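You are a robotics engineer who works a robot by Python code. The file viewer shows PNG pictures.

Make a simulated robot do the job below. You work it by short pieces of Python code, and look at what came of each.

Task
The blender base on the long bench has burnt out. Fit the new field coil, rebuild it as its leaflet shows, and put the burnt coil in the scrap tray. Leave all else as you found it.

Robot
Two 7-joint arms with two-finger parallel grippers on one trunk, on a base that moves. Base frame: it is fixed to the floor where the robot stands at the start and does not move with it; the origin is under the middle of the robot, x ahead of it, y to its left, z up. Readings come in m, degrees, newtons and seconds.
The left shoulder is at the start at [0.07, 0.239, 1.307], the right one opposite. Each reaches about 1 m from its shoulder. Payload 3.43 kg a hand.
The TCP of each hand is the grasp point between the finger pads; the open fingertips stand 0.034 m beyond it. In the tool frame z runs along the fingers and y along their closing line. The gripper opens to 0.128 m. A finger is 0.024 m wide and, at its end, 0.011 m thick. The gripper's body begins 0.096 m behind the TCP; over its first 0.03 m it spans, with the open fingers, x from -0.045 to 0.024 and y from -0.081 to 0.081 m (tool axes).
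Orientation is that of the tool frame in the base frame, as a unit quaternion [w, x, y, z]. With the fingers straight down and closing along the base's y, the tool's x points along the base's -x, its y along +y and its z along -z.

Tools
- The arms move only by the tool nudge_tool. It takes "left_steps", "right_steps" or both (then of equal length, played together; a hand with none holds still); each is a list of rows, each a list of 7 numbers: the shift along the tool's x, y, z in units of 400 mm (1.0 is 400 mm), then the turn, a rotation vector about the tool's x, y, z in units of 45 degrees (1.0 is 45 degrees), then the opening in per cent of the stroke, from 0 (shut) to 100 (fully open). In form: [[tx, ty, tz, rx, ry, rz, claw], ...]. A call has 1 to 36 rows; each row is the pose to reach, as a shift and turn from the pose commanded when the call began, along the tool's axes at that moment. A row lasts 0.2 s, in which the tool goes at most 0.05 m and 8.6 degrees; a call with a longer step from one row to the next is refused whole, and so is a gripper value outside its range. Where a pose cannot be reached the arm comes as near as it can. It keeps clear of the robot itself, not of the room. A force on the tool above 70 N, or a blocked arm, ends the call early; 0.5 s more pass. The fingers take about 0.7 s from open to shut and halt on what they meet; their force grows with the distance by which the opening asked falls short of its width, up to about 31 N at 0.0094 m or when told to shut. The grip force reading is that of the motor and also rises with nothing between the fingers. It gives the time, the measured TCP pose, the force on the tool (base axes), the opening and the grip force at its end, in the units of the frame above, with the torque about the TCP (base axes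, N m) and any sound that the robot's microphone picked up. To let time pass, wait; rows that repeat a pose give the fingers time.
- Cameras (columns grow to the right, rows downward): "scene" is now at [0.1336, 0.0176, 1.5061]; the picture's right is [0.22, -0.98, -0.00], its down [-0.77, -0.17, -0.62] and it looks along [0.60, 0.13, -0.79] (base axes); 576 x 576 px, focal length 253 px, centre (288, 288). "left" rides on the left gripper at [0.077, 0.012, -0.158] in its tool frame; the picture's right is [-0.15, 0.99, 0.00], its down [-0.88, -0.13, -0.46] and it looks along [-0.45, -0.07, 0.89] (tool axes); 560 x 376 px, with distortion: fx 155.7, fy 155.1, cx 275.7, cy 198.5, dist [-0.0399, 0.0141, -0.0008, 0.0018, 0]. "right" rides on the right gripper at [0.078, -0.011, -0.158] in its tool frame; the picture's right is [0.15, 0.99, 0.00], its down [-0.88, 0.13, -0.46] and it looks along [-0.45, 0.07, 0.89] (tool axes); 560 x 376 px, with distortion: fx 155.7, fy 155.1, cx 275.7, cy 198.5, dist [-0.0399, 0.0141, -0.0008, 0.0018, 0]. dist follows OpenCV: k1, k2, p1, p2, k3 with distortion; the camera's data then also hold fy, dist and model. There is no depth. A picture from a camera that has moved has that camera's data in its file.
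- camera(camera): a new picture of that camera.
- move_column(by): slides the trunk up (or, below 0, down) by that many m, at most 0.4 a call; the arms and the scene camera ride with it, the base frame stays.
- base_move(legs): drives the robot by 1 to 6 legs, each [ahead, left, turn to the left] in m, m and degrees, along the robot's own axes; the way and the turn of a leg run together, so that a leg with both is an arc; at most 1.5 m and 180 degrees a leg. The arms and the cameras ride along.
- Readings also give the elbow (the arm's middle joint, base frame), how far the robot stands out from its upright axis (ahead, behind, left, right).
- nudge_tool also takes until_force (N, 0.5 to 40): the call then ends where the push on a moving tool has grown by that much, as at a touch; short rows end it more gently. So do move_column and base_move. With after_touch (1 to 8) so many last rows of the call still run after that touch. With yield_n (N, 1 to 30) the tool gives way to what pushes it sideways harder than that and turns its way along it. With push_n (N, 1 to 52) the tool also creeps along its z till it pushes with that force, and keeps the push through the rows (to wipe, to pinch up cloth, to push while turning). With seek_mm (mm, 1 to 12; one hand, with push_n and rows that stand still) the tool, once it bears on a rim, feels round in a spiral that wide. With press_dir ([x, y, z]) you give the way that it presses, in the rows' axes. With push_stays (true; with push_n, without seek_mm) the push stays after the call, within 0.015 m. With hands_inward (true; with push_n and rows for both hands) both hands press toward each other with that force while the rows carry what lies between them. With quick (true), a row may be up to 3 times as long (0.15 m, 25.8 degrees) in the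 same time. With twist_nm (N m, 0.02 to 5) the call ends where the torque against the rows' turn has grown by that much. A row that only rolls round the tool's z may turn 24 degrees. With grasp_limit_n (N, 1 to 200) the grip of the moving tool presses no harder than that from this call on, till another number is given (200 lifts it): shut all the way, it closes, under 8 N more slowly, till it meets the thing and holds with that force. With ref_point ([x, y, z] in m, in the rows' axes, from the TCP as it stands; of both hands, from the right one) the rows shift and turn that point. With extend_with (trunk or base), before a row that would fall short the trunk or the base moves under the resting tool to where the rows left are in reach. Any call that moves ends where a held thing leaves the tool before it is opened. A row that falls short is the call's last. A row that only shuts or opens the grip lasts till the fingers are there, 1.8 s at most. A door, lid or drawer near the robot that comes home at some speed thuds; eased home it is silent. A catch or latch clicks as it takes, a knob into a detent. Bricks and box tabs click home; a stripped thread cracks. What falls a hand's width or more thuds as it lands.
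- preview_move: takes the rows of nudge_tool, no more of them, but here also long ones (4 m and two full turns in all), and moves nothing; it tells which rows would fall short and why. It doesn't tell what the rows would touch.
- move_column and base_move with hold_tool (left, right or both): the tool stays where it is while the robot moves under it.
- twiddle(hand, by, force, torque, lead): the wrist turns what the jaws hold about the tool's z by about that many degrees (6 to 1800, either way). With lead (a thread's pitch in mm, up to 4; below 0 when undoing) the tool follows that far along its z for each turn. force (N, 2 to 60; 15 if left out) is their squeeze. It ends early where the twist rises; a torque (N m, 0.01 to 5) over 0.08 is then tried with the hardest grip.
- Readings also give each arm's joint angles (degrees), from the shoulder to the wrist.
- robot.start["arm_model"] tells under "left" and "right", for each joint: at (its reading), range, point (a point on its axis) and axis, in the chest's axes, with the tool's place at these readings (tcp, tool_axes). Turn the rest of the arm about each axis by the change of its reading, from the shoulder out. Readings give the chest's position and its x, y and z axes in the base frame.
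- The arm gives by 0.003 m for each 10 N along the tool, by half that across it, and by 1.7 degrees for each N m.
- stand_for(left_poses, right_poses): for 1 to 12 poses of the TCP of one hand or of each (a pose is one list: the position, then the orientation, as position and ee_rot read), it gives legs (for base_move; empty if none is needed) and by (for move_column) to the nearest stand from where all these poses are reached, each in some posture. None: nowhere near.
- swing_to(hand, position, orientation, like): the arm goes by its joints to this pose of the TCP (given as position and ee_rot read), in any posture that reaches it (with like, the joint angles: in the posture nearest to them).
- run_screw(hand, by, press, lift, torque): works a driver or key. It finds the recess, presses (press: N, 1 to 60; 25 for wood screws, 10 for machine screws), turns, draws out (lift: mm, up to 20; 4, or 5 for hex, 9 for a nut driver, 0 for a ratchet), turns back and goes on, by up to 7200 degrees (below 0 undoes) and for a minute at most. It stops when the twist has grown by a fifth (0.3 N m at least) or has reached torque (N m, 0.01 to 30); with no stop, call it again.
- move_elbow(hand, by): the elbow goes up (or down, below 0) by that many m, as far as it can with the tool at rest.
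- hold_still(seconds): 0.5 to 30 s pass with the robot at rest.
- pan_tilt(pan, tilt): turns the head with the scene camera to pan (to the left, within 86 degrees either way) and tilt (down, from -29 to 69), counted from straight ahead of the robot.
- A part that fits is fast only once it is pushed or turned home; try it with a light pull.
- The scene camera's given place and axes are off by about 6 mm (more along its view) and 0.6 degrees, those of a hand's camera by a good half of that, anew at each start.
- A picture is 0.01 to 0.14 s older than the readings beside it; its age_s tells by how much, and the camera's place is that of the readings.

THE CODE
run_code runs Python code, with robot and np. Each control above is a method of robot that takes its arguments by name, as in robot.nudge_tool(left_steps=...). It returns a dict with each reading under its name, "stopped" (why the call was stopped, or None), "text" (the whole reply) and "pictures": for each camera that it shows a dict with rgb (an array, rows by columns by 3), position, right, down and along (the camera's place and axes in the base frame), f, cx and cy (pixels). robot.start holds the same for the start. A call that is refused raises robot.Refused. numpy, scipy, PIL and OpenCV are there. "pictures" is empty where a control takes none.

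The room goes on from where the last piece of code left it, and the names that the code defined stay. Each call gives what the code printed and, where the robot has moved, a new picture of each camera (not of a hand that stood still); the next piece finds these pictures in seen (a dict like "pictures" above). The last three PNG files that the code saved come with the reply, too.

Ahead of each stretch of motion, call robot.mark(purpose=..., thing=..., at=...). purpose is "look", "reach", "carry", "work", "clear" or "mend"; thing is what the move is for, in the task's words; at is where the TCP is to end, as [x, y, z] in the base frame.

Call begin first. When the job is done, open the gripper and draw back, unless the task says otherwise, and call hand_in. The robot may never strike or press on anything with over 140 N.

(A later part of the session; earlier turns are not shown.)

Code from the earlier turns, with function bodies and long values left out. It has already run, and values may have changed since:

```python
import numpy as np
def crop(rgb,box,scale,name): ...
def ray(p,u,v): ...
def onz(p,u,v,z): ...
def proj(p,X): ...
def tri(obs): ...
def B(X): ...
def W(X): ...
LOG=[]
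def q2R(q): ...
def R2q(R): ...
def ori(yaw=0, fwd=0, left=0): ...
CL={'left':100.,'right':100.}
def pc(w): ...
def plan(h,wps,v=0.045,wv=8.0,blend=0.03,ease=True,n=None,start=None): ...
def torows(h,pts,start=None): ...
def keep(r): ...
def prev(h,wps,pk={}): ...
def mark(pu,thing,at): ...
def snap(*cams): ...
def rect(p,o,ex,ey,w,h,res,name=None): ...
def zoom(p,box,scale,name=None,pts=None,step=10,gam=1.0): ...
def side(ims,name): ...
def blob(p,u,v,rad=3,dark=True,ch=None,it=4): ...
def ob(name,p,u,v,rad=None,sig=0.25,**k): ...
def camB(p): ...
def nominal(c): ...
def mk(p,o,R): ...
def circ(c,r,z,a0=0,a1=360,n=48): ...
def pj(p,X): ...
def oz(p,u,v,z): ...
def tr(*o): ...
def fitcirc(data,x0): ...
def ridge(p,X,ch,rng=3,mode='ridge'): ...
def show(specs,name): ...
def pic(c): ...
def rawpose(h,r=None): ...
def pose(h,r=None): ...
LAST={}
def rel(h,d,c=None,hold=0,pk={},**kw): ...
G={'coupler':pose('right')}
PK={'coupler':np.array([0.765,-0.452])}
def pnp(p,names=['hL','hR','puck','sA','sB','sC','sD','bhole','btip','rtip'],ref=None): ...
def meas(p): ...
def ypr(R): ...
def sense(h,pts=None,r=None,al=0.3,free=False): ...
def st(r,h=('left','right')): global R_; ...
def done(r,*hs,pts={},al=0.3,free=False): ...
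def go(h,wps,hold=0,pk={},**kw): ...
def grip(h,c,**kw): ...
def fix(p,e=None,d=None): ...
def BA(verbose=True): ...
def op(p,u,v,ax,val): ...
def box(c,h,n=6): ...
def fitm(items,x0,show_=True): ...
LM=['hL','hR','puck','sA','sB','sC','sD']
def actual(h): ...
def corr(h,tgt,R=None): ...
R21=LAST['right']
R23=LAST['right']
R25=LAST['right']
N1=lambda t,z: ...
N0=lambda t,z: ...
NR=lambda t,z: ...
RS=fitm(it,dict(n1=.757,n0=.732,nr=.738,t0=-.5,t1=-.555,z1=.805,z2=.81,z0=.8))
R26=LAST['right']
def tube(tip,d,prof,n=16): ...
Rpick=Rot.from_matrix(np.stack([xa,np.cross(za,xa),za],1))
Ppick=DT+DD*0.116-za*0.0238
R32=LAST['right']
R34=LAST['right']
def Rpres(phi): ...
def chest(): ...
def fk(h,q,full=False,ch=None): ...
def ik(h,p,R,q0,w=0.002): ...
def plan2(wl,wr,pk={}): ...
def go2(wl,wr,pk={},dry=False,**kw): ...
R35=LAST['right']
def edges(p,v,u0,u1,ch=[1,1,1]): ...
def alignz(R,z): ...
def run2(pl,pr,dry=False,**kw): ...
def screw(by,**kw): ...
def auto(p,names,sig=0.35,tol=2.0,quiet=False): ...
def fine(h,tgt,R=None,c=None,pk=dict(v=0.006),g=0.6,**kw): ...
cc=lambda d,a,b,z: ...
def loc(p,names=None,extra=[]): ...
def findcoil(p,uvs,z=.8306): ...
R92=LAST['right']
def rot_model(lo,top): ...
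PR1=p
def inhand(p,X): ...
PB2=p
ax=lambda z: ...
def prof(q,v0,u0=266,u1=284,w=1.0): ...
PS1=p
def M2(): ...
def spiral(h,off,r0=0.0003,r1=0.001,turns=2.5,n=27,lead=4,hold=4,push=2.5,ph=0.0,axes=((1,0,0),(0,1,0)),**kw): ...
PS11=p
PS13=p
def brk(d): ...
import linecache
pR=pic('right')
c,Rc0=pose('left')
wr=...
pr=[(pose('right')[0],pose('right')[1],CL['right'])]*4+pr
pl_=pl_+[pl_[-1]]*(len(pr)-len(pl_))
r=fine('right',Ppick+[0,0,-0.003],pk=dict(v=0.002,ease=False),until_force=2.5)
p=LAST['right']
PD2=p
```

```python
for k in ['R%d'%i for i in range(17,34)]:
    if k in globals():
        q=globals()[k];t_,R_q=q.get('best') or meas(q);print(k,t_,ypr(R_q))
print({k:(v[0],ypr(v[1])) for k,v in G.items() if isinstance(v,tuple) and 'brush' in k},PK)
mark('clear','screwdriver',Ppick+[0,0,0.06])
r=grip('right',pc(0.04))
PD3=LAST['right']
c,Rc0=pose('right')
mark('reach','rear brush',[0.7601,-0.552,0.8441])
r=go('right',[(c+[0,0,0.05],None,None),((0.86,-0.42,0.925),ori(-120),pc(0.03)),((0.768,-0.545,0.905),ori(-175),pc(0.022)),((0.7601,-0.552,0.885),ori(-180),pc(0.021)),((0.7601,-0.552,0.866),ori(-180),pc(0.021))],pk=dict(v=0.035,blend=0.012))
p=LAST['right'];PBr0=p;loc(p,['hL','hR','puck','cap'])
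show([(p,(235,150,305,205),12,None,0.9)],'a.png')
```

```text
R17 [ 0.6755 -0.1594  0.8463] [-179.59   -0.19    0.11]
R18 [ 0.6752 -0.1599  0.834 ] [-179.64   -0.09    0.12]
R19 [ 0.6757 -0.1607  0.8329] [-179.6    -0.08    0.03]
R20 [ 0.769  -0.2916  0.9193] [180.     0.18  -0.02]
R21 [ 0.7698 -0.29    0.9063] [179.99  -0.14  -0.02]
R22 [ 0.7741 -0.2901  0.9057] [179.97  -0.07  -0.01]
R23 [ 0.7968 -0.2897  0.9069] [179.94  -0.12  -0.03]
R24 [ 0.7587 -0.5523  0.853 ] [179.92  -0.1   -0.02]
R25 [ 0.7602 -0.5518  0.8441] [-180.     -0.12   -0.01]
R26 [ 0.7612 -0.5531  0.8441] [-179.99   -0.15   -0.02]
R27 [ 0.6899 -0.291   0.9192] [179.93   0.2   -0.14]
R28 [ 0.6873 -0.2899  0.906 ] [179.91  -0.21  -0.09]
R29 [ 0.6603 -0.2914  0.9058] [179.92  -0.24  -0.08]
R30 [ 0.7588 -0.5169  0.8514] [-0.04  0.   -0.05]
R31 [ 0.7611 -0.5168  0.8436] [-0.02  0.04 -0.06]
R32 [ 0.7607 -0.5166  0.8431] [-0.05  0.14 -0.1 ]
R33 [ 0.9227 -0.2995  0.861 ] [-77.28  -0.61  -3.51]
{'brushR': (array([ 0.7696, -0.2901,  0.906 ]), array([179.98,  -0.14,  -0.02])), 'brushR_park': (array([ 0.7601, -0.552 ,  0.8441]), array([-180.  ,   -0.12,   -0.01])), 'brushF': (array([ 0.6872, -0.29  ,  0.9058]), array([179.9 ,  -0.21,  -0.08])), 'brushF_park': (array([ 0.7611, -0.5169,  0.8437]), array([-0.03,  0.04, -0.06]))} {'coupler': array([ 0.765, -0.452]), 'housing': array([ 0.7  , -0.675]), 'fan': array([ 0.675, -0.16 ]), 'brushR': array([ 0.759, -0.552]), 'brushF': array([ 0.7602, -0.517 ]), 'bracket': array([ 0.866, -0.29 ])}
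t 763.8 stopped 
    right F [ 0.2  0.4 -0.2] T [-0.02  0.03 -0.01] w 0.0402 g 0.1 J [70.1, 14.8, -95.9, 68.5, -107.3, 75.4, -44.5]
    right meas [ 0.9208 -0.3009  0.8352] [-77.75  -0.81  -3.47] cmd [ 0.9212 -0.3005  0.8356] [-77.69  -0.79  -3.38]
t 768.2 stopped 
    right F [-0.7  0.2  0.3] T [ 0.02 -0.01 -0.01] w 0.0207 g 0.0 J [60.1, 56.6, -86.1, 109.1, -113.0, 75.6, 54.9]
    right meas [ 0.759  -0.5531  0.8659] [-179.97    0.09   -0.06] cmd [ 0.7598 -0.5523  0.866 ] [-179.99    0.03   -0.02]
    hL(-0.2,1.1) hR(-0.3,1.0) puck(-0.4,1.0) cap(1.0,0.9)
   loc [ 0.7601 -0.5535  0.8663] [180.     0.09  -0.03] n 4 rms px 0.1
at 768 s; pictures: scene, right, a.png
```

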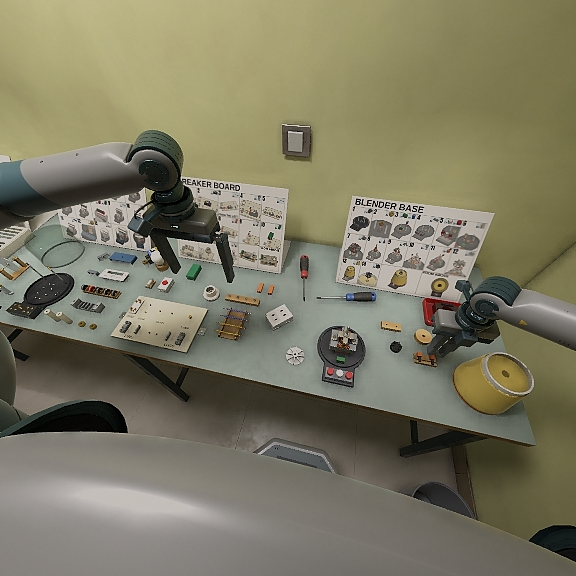

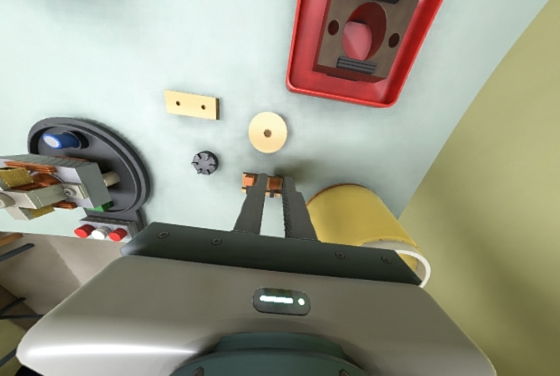

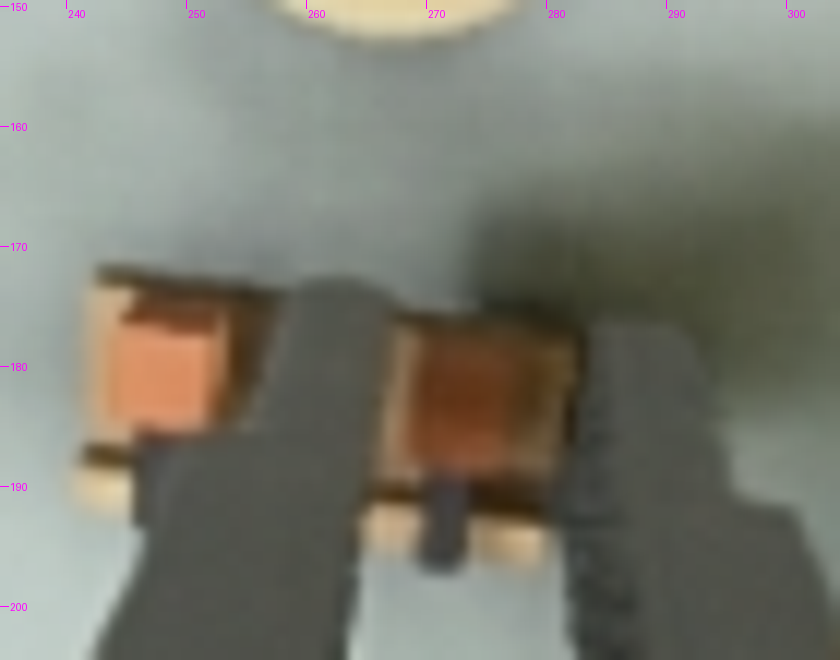

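```python
r=fine('right',[0.7601,-0.5520,0.8443],c=pc(0.019),pk=dict(v=0.006),until_force=3)
p=LAST['right'];PBr1=p;loc(p,['hL','hR','puck'])
bx=(258,168,292,208)
show([(q,bx,9,None,0.75) for q in (R23,R25,R26,p)],'a.png')
```

```text
t 769.9 stopped 
    right F [0.1 0.4 0. ] T [0.02 0.02 0.01] w 0.0198 g 0.0 J [58.3, 55.5, -86.5, 107.0, -114.4, 73.9, 54.6]
    right meas [ 0.7605 -0.5515  0.8439] [179.94   0.18  -0.09] cmd [ 0.7601 -0.5513  0.8441] [179.99   0.07  -0.04]
    hL(-0.3,-0.1) hR(-0.6,-0.2) puck(-0.8,-0.1)
   loc [ 0.7604 -0.5521  0.8441] [179.94   0.18  -0.08] n 3 rms px 0.14
at 770 s; pictures: scene, right, a.png
```

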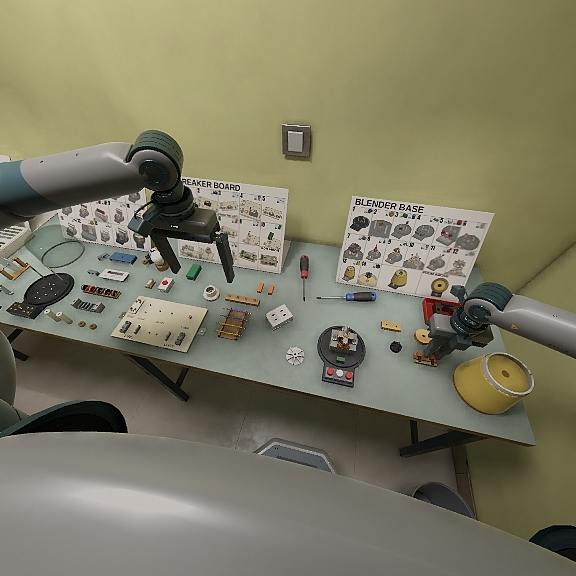

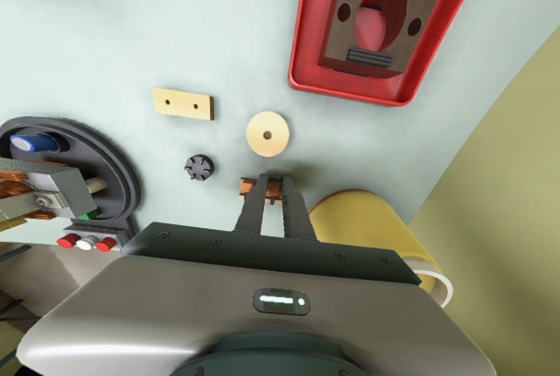

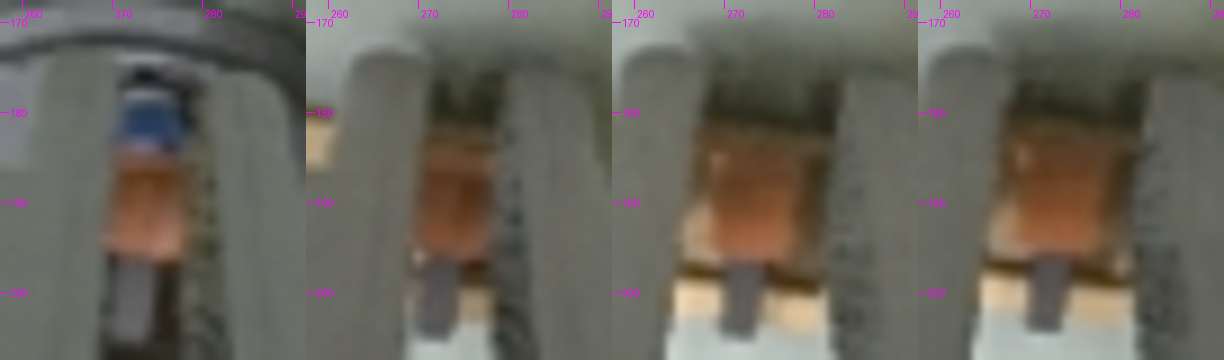

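```python
r=grip('right',0)
p=LAST['right'];PBr2=p;loc(p,['hL','hR','puck'])
bx=(262,178,286,210)
show([(q,bx,14,None,0.75) for q in (R23,R25,p)],'a.png')
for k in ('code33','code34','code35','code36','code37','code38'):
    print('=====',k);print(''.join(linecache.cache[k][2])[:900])
```

```text
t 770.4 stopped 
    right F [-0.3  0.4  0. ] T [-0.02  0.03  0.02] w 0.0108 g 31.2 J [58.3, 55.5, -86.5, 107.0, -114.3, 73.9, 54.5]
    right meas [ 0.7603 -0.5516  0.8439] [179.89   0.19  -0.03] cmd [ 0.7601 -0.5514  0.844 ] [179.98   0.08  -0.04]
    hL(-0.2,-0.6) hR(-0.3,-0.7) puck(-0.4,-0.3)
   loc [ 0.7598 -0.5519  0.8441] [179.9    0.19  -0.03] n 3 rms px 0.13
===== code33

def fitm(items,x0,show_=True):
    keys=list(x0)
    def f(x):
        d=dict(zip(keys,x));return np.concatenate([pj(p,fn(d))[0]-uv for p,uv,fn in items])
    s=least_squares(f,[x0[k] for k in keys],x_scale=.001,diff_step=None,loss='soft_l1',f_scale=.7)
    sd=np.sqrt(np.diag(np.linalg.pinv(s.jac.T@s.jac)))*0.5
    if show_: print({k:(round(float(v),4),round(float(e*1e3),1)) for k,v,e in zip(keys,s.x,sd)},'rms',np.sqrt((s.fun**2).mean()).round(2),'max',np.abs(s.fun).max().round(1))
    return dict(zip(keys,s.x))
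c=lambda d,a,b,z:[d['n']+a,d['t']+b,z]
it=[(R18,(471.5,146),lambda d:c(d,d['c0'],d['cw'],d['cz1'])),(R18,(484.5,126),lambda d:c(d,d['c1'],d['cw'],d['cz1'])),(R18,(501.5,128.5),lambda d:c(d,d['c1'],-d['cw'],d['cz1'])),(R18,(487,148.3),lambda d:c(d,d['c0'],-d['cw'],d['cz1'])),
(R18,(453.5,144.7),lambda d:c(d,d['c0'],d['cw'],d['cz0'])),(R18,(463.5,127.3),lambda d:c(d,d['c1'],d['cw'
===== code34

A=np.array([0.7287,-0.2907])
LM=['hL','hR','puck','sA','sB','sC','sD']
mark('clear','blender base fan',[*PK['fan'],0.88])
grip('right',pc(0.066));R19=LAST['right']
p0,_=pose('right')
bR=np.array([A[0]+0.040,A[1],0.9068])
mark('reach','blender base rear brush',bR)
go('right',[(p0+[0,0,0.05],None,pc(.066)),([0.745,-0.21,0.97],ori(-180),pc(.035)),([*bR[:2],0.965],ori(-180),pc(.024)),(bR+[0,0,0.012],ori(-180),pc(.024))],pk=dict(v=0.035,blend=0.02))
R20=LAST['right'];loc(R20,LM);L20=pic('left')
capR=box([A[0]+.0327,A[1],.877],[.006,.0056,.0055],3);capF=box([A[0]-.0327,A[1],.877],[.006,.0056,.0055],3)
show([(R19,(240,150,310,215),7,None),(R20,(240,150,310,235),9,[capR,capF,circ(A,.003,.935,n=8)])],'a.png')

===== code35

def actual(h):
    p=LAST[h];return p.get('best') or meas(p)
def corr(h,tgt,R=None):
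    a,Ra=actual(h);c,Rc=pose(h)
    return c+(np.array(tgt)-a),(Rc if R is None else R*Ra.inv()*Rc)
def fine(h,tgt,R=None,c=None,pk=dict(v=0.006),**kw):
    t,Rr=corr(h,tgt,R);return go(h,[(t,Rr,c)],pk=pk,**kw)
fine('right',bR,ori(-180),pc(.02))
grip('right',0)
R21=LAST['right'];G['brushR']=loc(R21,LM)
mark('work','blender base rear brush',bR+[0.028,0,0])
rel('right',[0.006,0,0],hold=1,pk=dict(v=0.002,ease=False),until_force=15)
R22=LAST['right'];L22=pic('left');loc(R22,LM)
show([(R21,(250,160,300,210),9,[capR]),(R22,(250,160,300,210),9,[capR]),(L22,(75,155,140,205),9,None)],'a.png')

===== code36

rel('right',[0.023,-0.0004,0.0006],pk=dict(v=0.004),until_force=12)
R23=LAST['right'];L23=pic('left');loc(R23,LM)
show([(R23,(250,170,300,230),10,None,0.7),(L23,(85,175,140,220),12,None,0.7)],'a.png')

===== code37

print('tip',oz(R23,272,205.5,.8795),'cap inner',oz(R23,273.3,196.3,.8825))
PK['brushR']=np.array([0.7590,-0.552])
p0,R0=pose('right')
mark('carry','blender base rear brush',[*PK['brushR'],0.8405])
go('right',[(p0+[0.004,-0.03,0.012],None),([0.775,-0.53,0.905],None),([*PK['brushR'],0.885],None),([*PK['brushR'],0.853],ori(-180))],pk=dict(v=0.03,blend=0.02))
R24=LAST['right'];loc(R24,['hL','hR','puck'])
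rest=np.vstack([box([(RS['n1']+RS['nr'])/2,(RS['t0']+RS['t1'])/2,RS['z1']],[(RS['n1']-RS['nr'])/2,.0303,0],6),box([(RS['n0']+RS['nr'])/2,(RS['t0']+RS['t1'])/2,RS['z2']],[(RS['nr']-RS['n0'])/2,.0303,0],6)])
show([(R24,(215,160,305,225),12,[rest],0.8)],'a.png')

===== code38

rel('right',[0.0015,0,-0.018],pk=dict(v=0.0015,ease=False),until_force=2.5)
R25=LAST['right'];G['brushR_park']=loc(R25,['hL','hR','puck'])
at 770 s; pictures: scene, right, a.png
```

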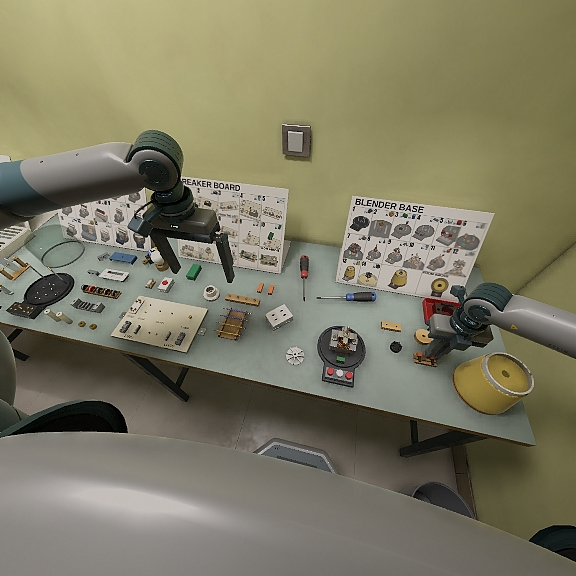

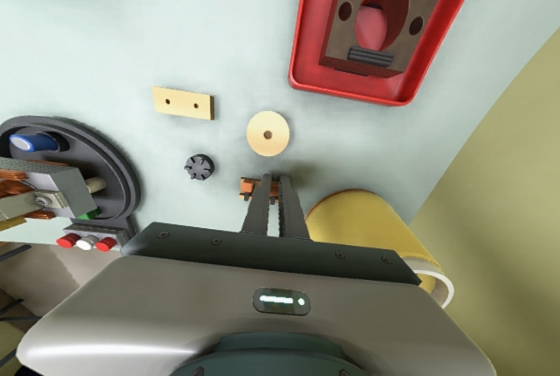

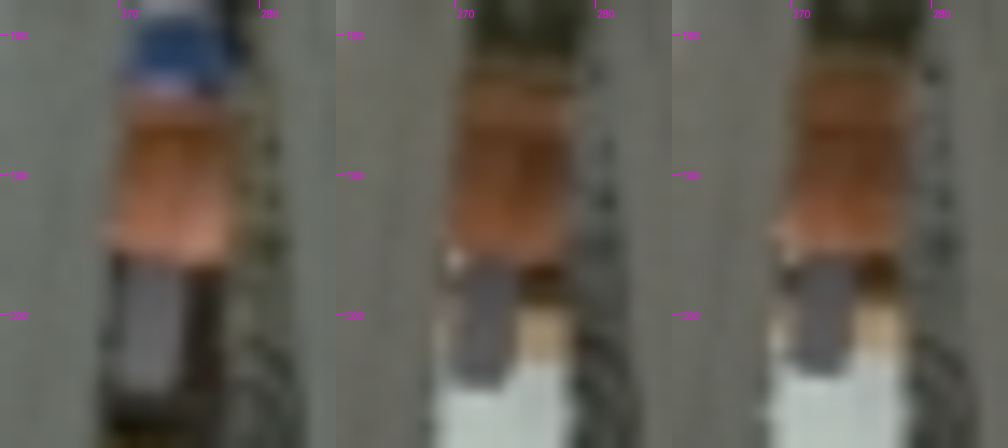

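```python
print(RS)
def brush_pts(n0,t0,z0):
    # n0,t0,z0: TCP at yaw -180 with carbon toward -n
    return [box([n0-0.0081,t0,z0-0.029],[.0062,.0055,.0055],2),box([n0-0.0225,t0,z0-0.029],[.008,.0025,.0025],2)]
views=[PS1,PS11,R92,PR1,PB2,PD2]
sp=[]
for q in (PS1,PS13,R92,PR1):
    u,v=pj(q,[0.745,-0.535,0.815])[0].astype(int);print(u,v)
    sp.append((q,(u-20,v-20,u+20,v+20),14,None,0.85))
show(sp[:2],'a.png');show(sp[2:],'b.png')
```

```text
{'n1': np.float64(0.7586815389471091), 'n0': np.float64(0.7296406855594751), 'nr': np.float64(0.7356088913345776), 't0': np.float64(-0.5054372733144158), 't1': np.float64(-0.5654917246481107), 'z1': np.float64(0.8078317853617821), 'z2': np.float64(0.8108946081408541), 'z0': np.float64(0.8005004144103188)}
210 240
207 218
329 201
232 162
at 770 s; pictures: a.png, b.png
```

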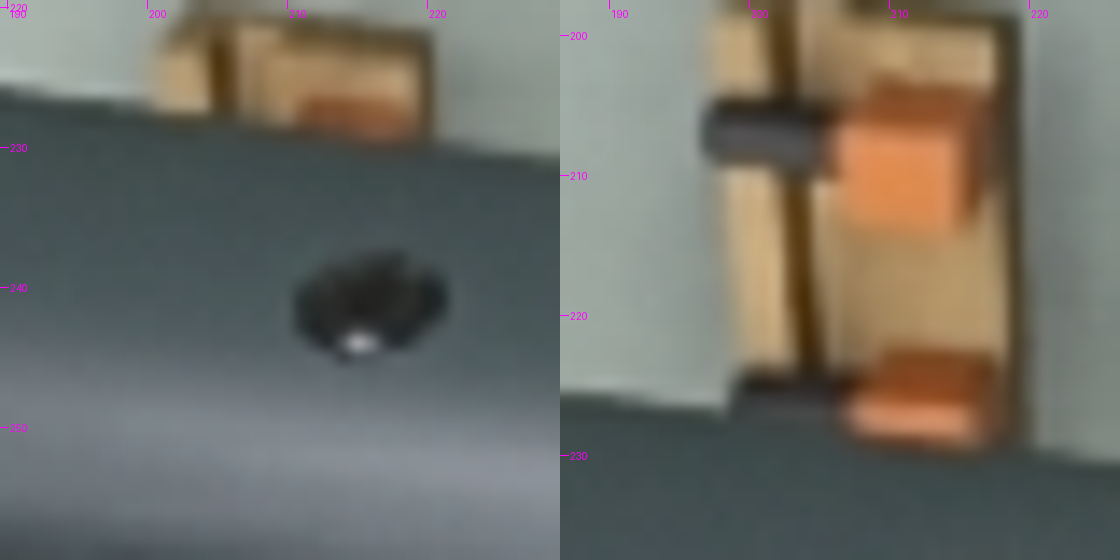

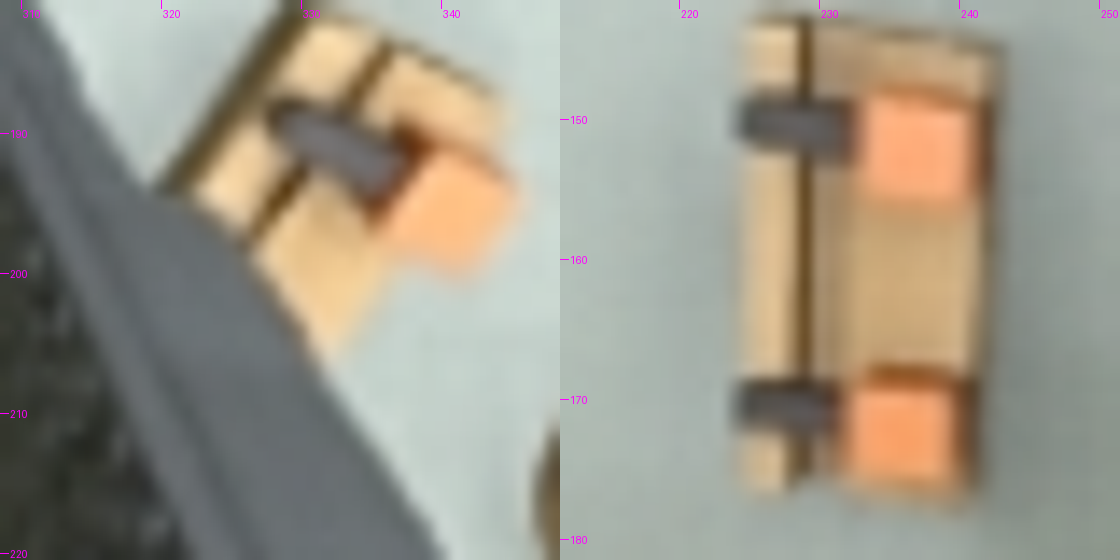

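```python
Rbr=ori(-180.02,-0.1,0)
hov=np.array([0.7895,-0.2901,0.9062])
mark('carry','rear brush',[0.769,-0.2901,0.906])
c=pose('right')[0]
r=go('right',[(c+[0,0,0.04],None,None),((0.795,-0.40,0.918),Rbr,None),((0.802,-0.305,0.912),Rbr,None),((0.800,-0.2901,0.9062),Rbr,None),(hov,Rbr,None)],pk=dict(v=0.028,blend=0.008))
p=LAST['right'];PBr3=p;loc(p,LM)
bx=(255,178,295,232)
show([(q,bx,12,None,0.7) for q in (R23,p)],'a.png')
```

```text
t 774.6 stopped 
    right F [ 0.8  0.6 -0.1] T [0.01 0.02 0.03] w 0.0108 g 30.9 J [65.7, 25.2, -86.0, 103.1, -113.2, 88.6, 77.5]
    right meas [ 0.7907 -0.29    0.9044] [179.91  -0.09  -0.08] cmd [ 0.7898 -0.2901  0.9057] [179.96   0.04  -0.02]
    hL(-0.3,0.2) hR(-0.3,-0.0) puck(-0.2,-0.1) sA(-0.4,-0.2) sB(-0.4,-0.2) sC(-0.5,-0.0) sD(-0.4,-0.0)
   loc [ 0.7906 -0.2905  0.9042] [179.93  -0.1   -0.09] n 7 rms px 0.07
at 775 s; pictures: scene, right, a.png
```

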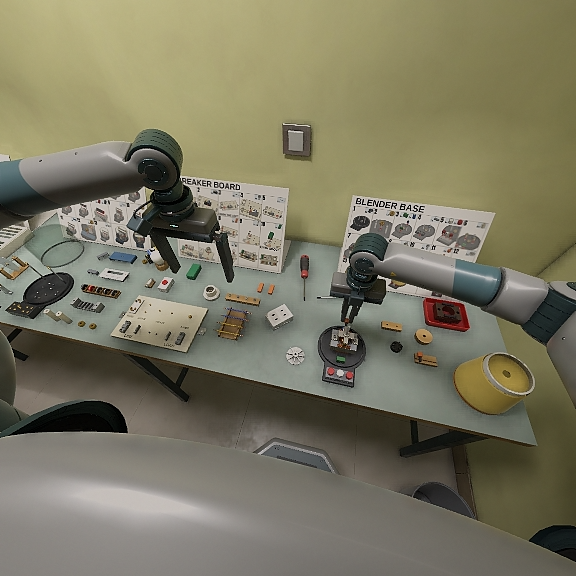

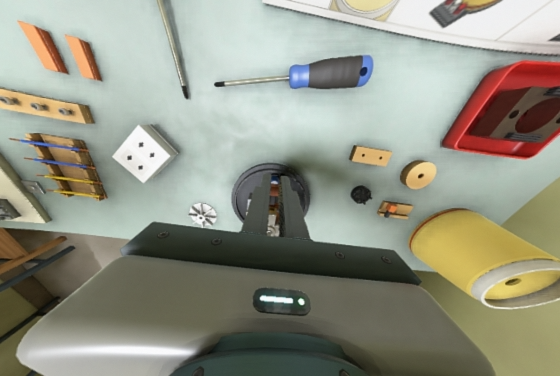

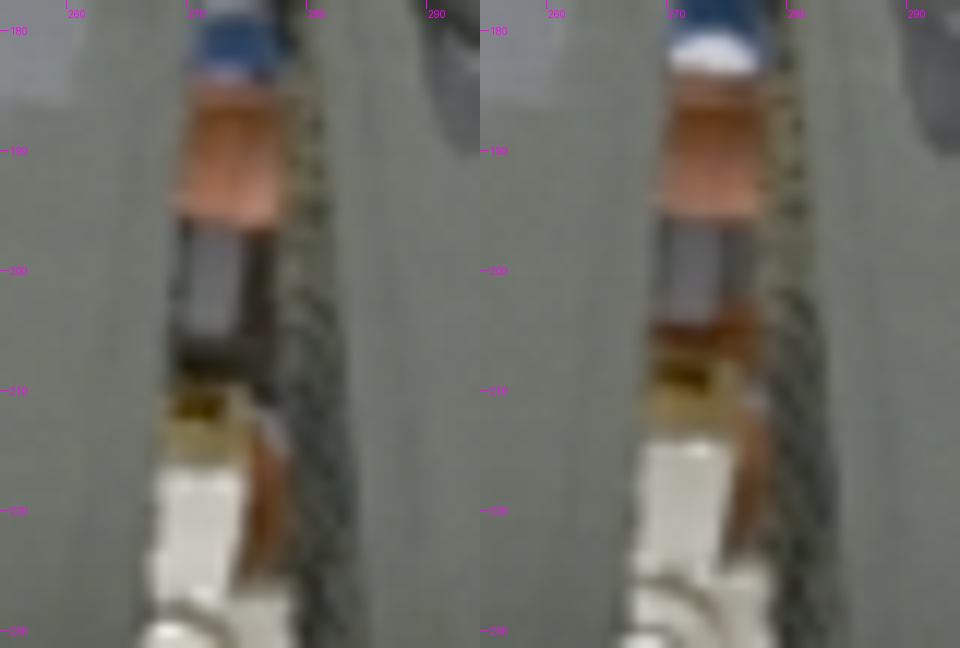

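```python
for q,uv in ((R23,(271.2,211.5)),(p,(271.6,208.8))):
    u,v=blob(q,*uv,2.6,ch=[.5,.5,0]);X=op(q,u,v,0,0.7553);print(u,v,X,'tcp',q['best'][0])
    print('  carbon line',inhand(q,[-0.0305,0,0.0308]),oz(q,272.1,204,inhand(q,[-0.0305,0,0.0283])[2]))
```

```text
271.6058451816746 208.16034755134285 [ 0.7553 -0.2915  0.8695] tcp [ 0.7968 -0.2897  0.9069]
  carbon line [ 0.7663 -0.2897  0.876 ] [ 0.7675 -0.2907  0.8785]
271.9548387096774 207.79935483870966 [ 0.7553 -0.2922  0.876 ] tcp [ 0.7906 -0.2905  0.9042]
  carbon line [ 0.7602 -0.2905  0.8734] [ 0.7613 -0.2916  0.8759]
at 775 s; pictures: none, as the robot has not moved
```

```python
def cen(q,u,v,du=3,dv=2,ch=(.5,.5,0)):
    g=q['rgb'].astype(float)@np.array(ch);u0,v0=int(round(u)),int(round(v));w=g[v0-dv:v0+dv+1,u0-du:u0+du+1]
    yy,xx=np.mgrid[v0-dv:v0+dv+1,u0-du:u0+du+1];m=np.clip((w.min()+0.6*(np.percentile(w,80)-w.min()))-w,0,None)
    return (m*xx).sum()/m.sum(),(m*yy).sum()/m.sum(),w.round(0)
for q,uv in ((R23,(271,212)),(p,(272,209))):
    u,v,w=cen(q,*uv,du=3,dv=1);print(w);X=op(q,u,v,0,0.7553);print(u,v,X,'tcp',q['best'][0])
```

```text
[[82. 58. 36. 34. 28. 39. 76.]
 [80. 56. 36. 36. 28. 49. 80.]
 [84. 85. 82. 84. 64. 64. 78.]]
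271.3517587939698 211.47236180904522 [ 0.7553 -0.2913  0.8787] tcp [ 0.7968 -0.2897  0.9069]
[[51. 38. 34. 36. 38. 54. 70.]
 [52. 39. 30. 24. 26. 56. 75.]
 [69. 70. 60. 51. 42. 62. 74.]]
271.73927392739273 208.68646864686468 [ 0.7553 -0.2919  0.8785] tcp [ 0.7906 -0.2905  0.9042]
at 775 s; pictures: none, as the robot has not moved
```

```python
r=rel('right',[-0.0028,0,0.0013],pk=dict(n=3,ease=False),until_force=3)
p=LAST['right'];PBr4=p;loc(p,LM)
bx=(255,178,295,232)
show([(q,bx,12,None,0.7) for q in (PBr3,p)],'a.png')
```

```text
t 775.6 stopped 
    right F [-1.2 -0.7  0.5] T [0.   0.   0.02] w 0.0108 g 31.3 J [65.7, 25.4, -85.9, 104.0, -113.1, 88.9, 78.2]
    right meas [ 0.7874 -0.2896  0.9073] [-179.99   -0.09   -0.08] cmd [ 0.7872 -0.2899  0.9071] [179.97   0.    -0.04]
    hL(-0.2,-0.3) hR(-0.2,-0.4) puck(-0.0,-0.2) sA(-1.0,-0.3) sB(-0.8,-0.3) sC(-1.0,-0.2) sD(-1.0,-0.1)
   loc [ 0.787  -0.2903  0.9068] [180.    -0.08  -0.11] n 7 rms px 0.05
at 776 s; pictures: scene, right, a.png
```

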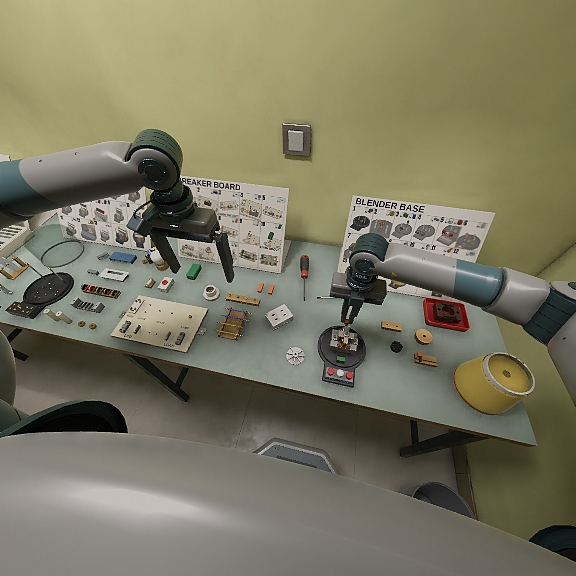

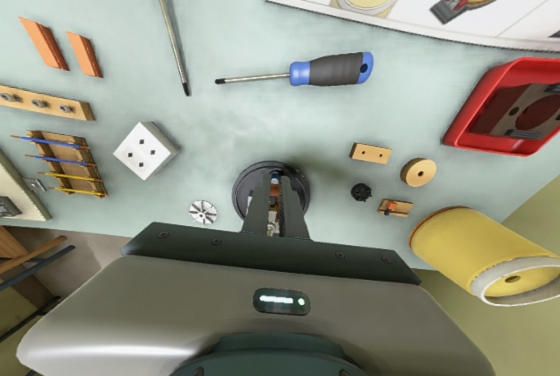

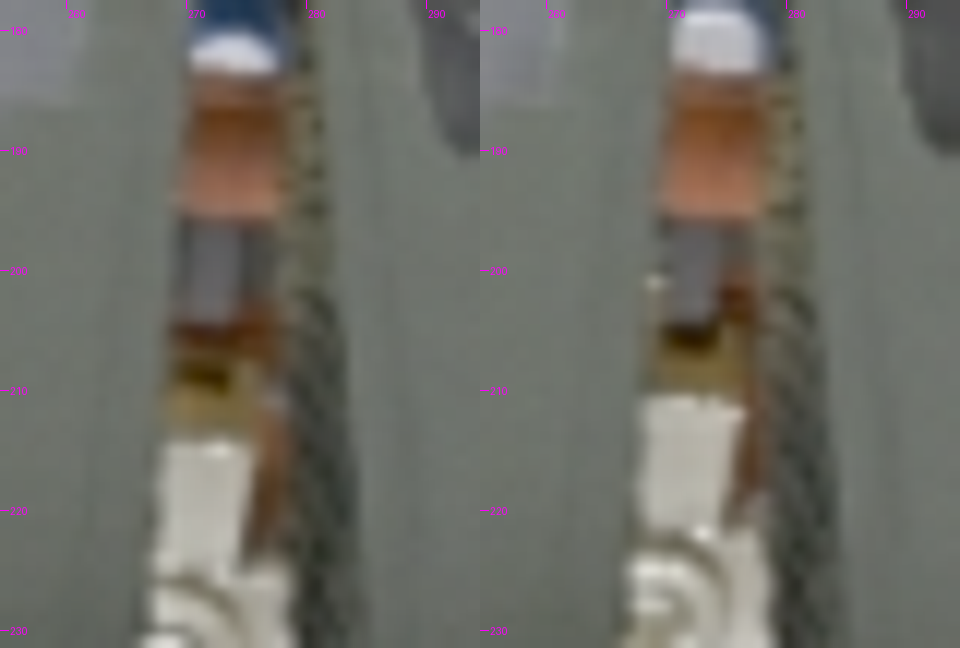

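```python
mark('work','rear brush',[0.769,-0.2903,0.906])
c=pose('right')[0]
r=go('right',[(c+[-0.001,-0.0002,-0.0008],None,None),(c+[-0.0205,-0.0003,-0.0009],None,None)],pk=dict(v=0.0012,ease=False,blend=0.0003),until_force=4)
p=LAST['right'];PBr5=p;loc(p,LM)
show([(q,bx,12,None,0.7) for q in (R21,p)],'a.png')
```

```text
t 778.3 stopped stopped in row 11 (right hand): the force on the tool changed by as much as was asked; the
    right F [-0.9  0.3  2.9] T [0.03 0.09 0.02] w 0.0108 g 31.4 J [65.3, 25.8, -86.0, 105.8, -113.3, 89.4, 79.5]
    right meas [ 0.7762 -0.2911  0.9079] [179.99   0.1   -0.08] cmd [ 0.7762 -0.2905  0.9067] [179.98   0.03  -0.05]
    hL(0.2,-0.5) hR(0.4,-0.5) puck(0.9,-0.6) sA(-0.6,-0.5) sB(-0.4,-0.5) sC(-0.5,-0.4) sD(-0.5,-0.4)
   loc [ 0.7754 -0.2912  0.9073] [179.98   0.12  -0.07] n 7 rms px 0.11
at 778 s; pictures: scene, right, a.png
```

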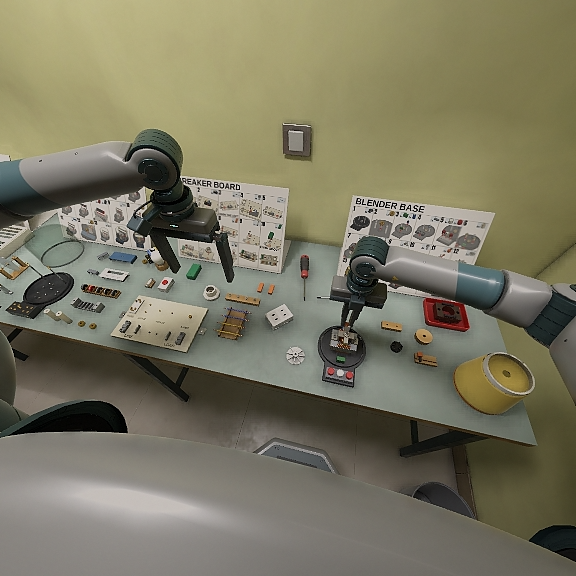

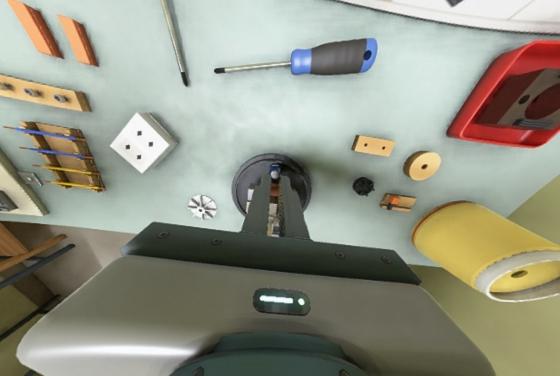

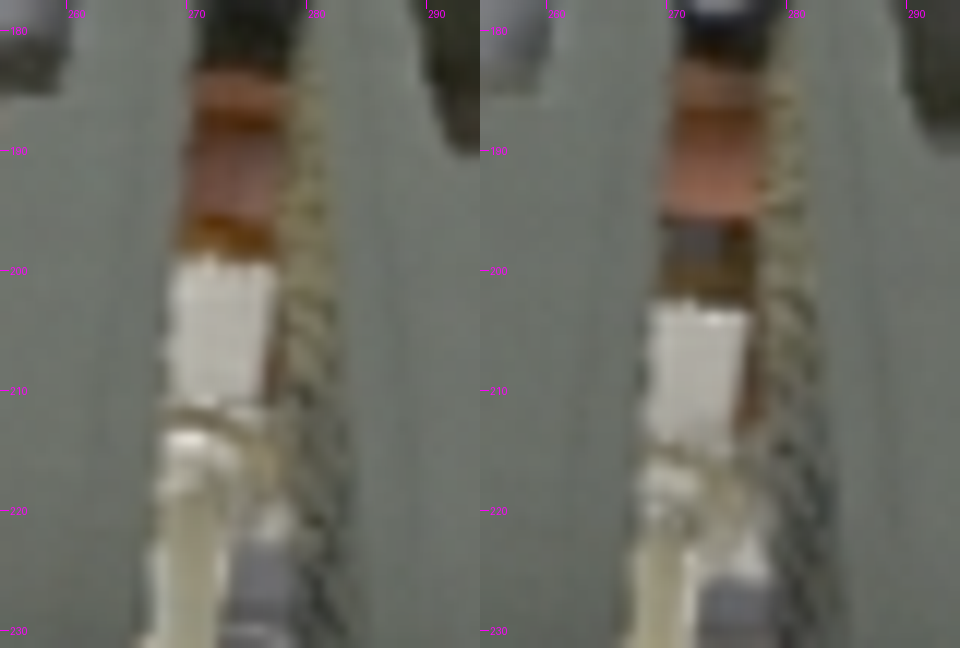

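```python
c=pose('right')[0]
r=go('right',[(c+[-0.001,0,0.0009],None,None),(c+[-0.009,0.0,0.001],None,None)],pk=dict(v=0.001,ease=False,blend=0.0003),until_force=7)
p=LAST['right'];PBr6=p;loc(p,LM)
show([(q,bx,12,None,0.7) for q in (R21,p)],'a.png')
```

```text
t 780.5 stopped 
    right F [ 2.6  0.7 -0.4] T [ 0.02 -0.1  -0.02] w 0.0108 g 30.6 J [65.1, 26.1, -86.2, 107.5, -114.0, 89.6, 80.9]
    right meas [ 0.7686 -0.291   0.9077] [179.9   -0.31  -0.09] cmd [ 0.7677 -0.2906  0.9077] [179.95  -0.07  -0.06]
    hL(0.2,-0.0) hR(0.3,-0.0) puck(0.1,0.1) sA(-0.5,-0.3) sB(-0.4,-0.3) sC(-0.4,-0.2) sD(-0.5,-0.3)
   loc [ 0.7684 -0.2911  0.9072] [179.94  -0.3   -0.1 ] n 7 rms px 0.07
at 781 s; pictures: scene, right, a.png
```

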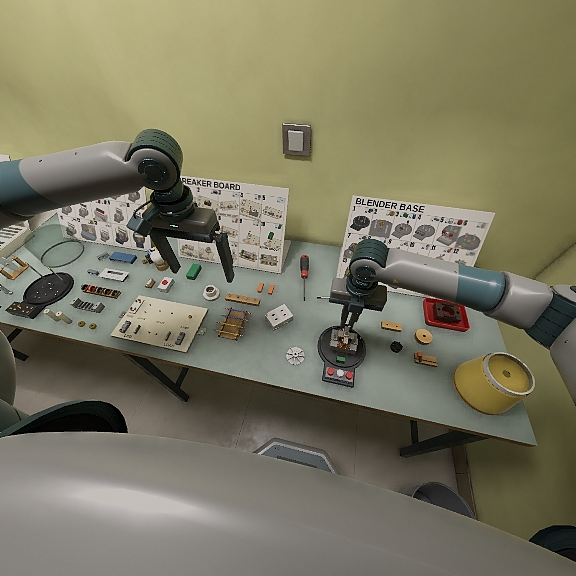

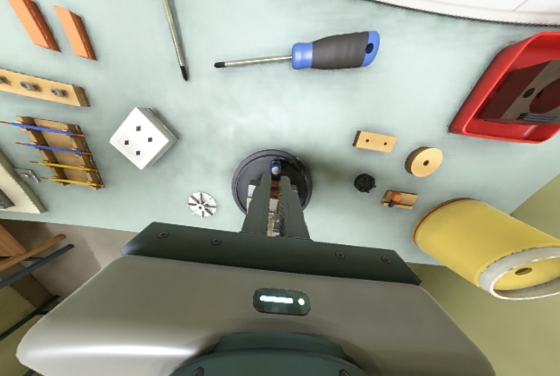

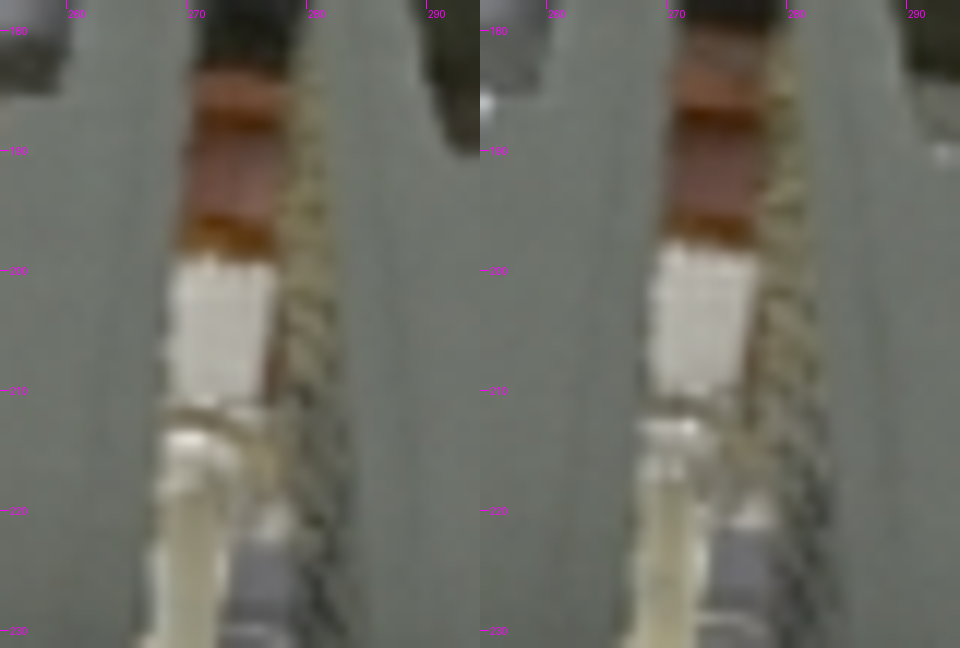

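```python
for i,x in enumerate(LOG[:34]):
    extra=[l for l in x['text'].split('\n') if not l.startswith(('left_','right_','clock','trunk','robot x','stands','chest','head ','left joints','right joints','stopped in'))]
    print(i,x['clock'],'R',B(np.array(x['right_position'])).round(4),x['right_gripper_width'],B(np.array(x['right_ft_force'])).round(1),(x['stopped'] or '')[:30],'|'.join(extra)[:200])
```

```text
0 9.3 R [ 0.9385 -0.4539  0.9037] 0.128 [0.6 0.4 0.2]  
1 11.8 R [ 0.7251 -0.288   1.0219] 0.0502 [-0.1  0.2  0. ]  
2 13.7 R [ 0.7261 -0.2886  0.9619] 0.0456 [ 0.2 -0.1  0.7]  
3 14.7 R [ 0.7269 -0.2901  0.9624] 0.031 [-0.4 -1.5  0.8]  
4 16.1 R [ 0.7256 -0.2895  0.9689] 0.031 [ 0.  -0.9 -0.1]  heard: pop
5 19.0 R [ 0.765  -0.4534  0.8459] 0.031 [-0.   0.3 -1.8]  
6 21.1 R [ 0.7653 -0.4528  0.8359] 0.031 [0.4 0.7 0.5] stopped in row 8 (right hand): 
7 21.6 R [ 0.7652 -0.4529  0.836 ] 0.0462 [-0.6  0.8 -0.7]  
8 24.7 R [ 0.7306 -0.2905  0.9607] 0.124 [-0.4  0.   0.5]  
9 25.7 R [ 0.7303 -0.2899  0.9613] 0.1026 [ 0.1 -2.2  1.3]  
10 27.1 R [ 0.7295 -0.2899  0.9679] 0.1022 [-0.8 -0.2 -1.3]  heard: pop
11 31.9 R [ 0.6989 -0.6774  0.9646] 0.1022 [ 0.2 -0.5 -1.7]  
12 34.5 R [ 0.6977 -0.6763  0.951 ] 0.1018 [-0.3 -0.3 -1.6] stopped in row 11 (right hand) 
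13 35.0 R [ 0.6978 -0.677   0.9512] 0.1201 [ 0.4 -0.   0.8]  
14 39.3 R [ 0.7283 -0.2905  0.9284] 0.0733 [0.6 0.6 0. ]  
15 39.8 R [ 0.7272 -0.2911  0.9298] 0.0614 [-0.2 -0.4  0.6]  
16 40.7 R [ 0.7301 -0.292   0.9298] 0.0531 [-0.3  0.9 -1.1]  
17 42.1 R [ 0.7286 -0.2909  0.9381] 0.0531 [ 0.5 -0.2 -0.7]  heard: pop
18 45.2 R [ 0.6748 -0.1593  0.8468] 0.0531 [-0.8 -0.3 -0.2]  
19 48.0 R [ 0.6739 -0.1612  0.8338] 0.0531 [1.2 0.8 0.2] stopped in row 11 (right hand) 
20 48.5 R [ 0.6765 -0.1611  0.8328] 0.0661 [-0.3  0.3 -0.2]  
21 51.4 R [ 0.7691 -0.2914  0.9194] 0.0242 [0.1 0.4 0.5]  
22 52.7 R [ 0.7694 -0.2889  0.9073] 0.0198 [ 0.2 -0.3 -0.1]  
23 53.2 R [ 0.7696 -0.2894  0.9073] 0.0111 [-0.8  0.7 -0.1]  
24 54.5 R [ 0.7754 -0.2906  0.9054] 0.0111 [-1.5 -1.8  1.8]  
25 56.4 R [ 0.7972 -0.2905  0.9076] 0.0111 [ 0.3  0.2 -0.2]  
26 59.9 R [ 0.7594 -0.5517  0.8529] 0.011 [-0.9  0.2  0. ]  
27 62.2 R [ 0.7601 -0.5518  0.8443] 0.011 [-0.1  0.2  0.9] stopped in row 9 (right hand): 
28 62.8 R [ 0.7603 -0.5537  0.8443] 0.0199 [-0.5  0.4  0.3]  
29 66.2 R [ 0.6906 -0.2913  0.9192] 0.024 [ 0.2  0.7 -0.2]  
30 68.4 R [ 0.6869 -0.2901  0.9065] 0.0207 [ 0.3 -0.6  0.2]  
31 69.0 R [ 0.6869 -0.2896  0.9068] 0.0108 [ 0.4 -1.  -0.3]  
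32 71.8 R [ 0.6602 -0.2914  0.906 ] 0.0108 [-0.3  0.3  0.6]  
33 77.2 R [ 0.7579 -0.5172  0.8514] 0.0108 [ 0.1 -1.5  0. ]
at 781 s; pictures: none, as the robot has not moved
```

```python
r=rel('right',[-0.001,0,0],pk=dict(n=3,ease=False),until_force=4)
p=LAST['right'];PBr7=p;loc(p,LM)
show([(q,bx,12,None,0.7) for q in (PBr6,p)],'a.png')
```

```text
t 781.9 stopped stopped in row 3 (right hand): the force on the tool changed by as much as was asked; the 
    right F [ 4.   0.7 -0.3] T [ 0.03 -0.13 -0.04] w 0.0108 g 31.3 J [65.1, 26.1, -86.2, 107.6, -114.1, 89.7, 81.0]
    right meas [ 0.7686 -0.291   0.9078] [179.8   -0.32  -0.19] cmd [ 0.7679 -0.2907  0.9077] [179.91  -0.14  -0.1 ]
    hL(0.1,0.0) hR(0.3,0.1) puck(0.2,0.1) sA(-0.3,-0.3) sB(-0.2,-0.2) sC(-0.1,-0.2) sD(-0.3,-0.2)
   loc [ 0.7685 -0.291   0.9074] [179.84  -0.31  -0.18] n 7 rms px 0.06
at 782 s; pictures: scene, a.png
```

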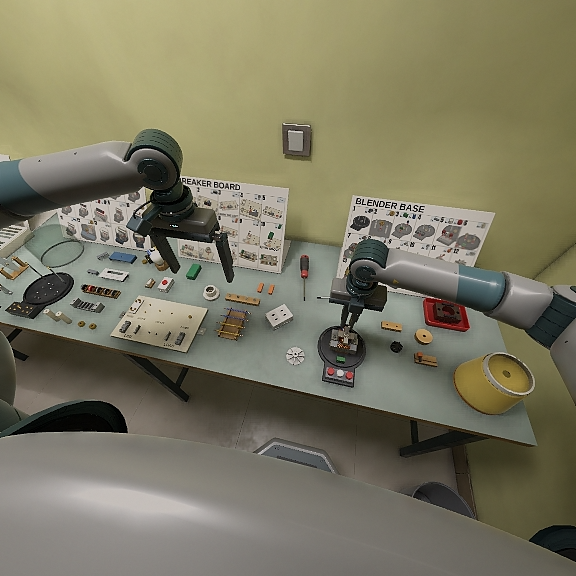

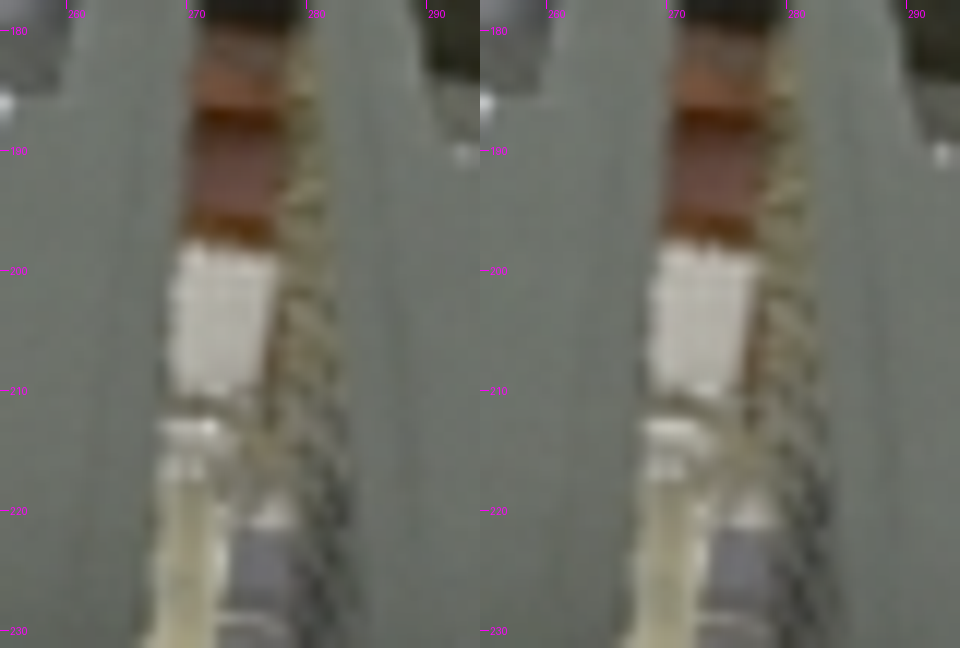

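```python
G['brushR_in']=p['best']
mark('clear','rear brush',[0.772,-0.292,0.94])
r=grip('right',pc(0.02))
PBr8=LAST['right']
mark('reach','front brush',[0.7611,-0.5169,0.8437])
c=pose('right')[0]
r=go('right',[(c+[0.002,0,0.03],None,None),((0.785,-0.35,0.945),ori(-150),None),((0.775,-0.46,0.93),ori(-60),None),((0.7611,-0.5169,0.89),ori(0),None),((0.7611,-0.5169,0.862),ori(0),None)],pk=dict(v=0.03,blend=0.012))
p=LAST['right'];PBf0=p;loc(p,LM+['wb','fanhub'])
show([(PBr8,(255,175,295,225),10,None,0.7),(p,(255,160,295,210),10,None,0.8),(R32,(255,160,295,210),10,None,0.8)],'a.png')
```

```text
t 782.5 stopped 
    right F [ 0.5 -0.   0.5] T [0.01 0.02 0.  ] w 0.0199 g 0.1 J [65.0, 26.0, -86.2, 107.6, -114.0, 89.8, 81.1]
    right meas [ 0.7675 -0.2902  0.9074] [179.96  -0.27  -0.18] cmd [ 0.7679 -0.2907  0.9077] [179.91  -0.16  -0.11]
t 788.5 stopped 
    right F [-0.4  0.  -0.3] T [-0.02 -0.01  0.03] w 0.0199 g 0.0 J [72.5, 51.8, -103.7, 109.4, -110.5, 68.4, -117.5]
    right meas [ 0.761  -0.5164  0.8615] [ 0.31  0.29 -0.01] cmd [ 0.7611 -0.5168  0.8618] [ 0.09  0.09 -0.  ]
    hL(0.4,0.3) hRX puckX sA(1.0,0.6) sB(1.1,0.7) wb(0.8,0.1)
   loc [ 0.7607 -0.5167  0.8611] [ 0.31  0.32 -0.07] n 4 rms px 0.12
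at 788 s; pictures: scene, right, a.png
```

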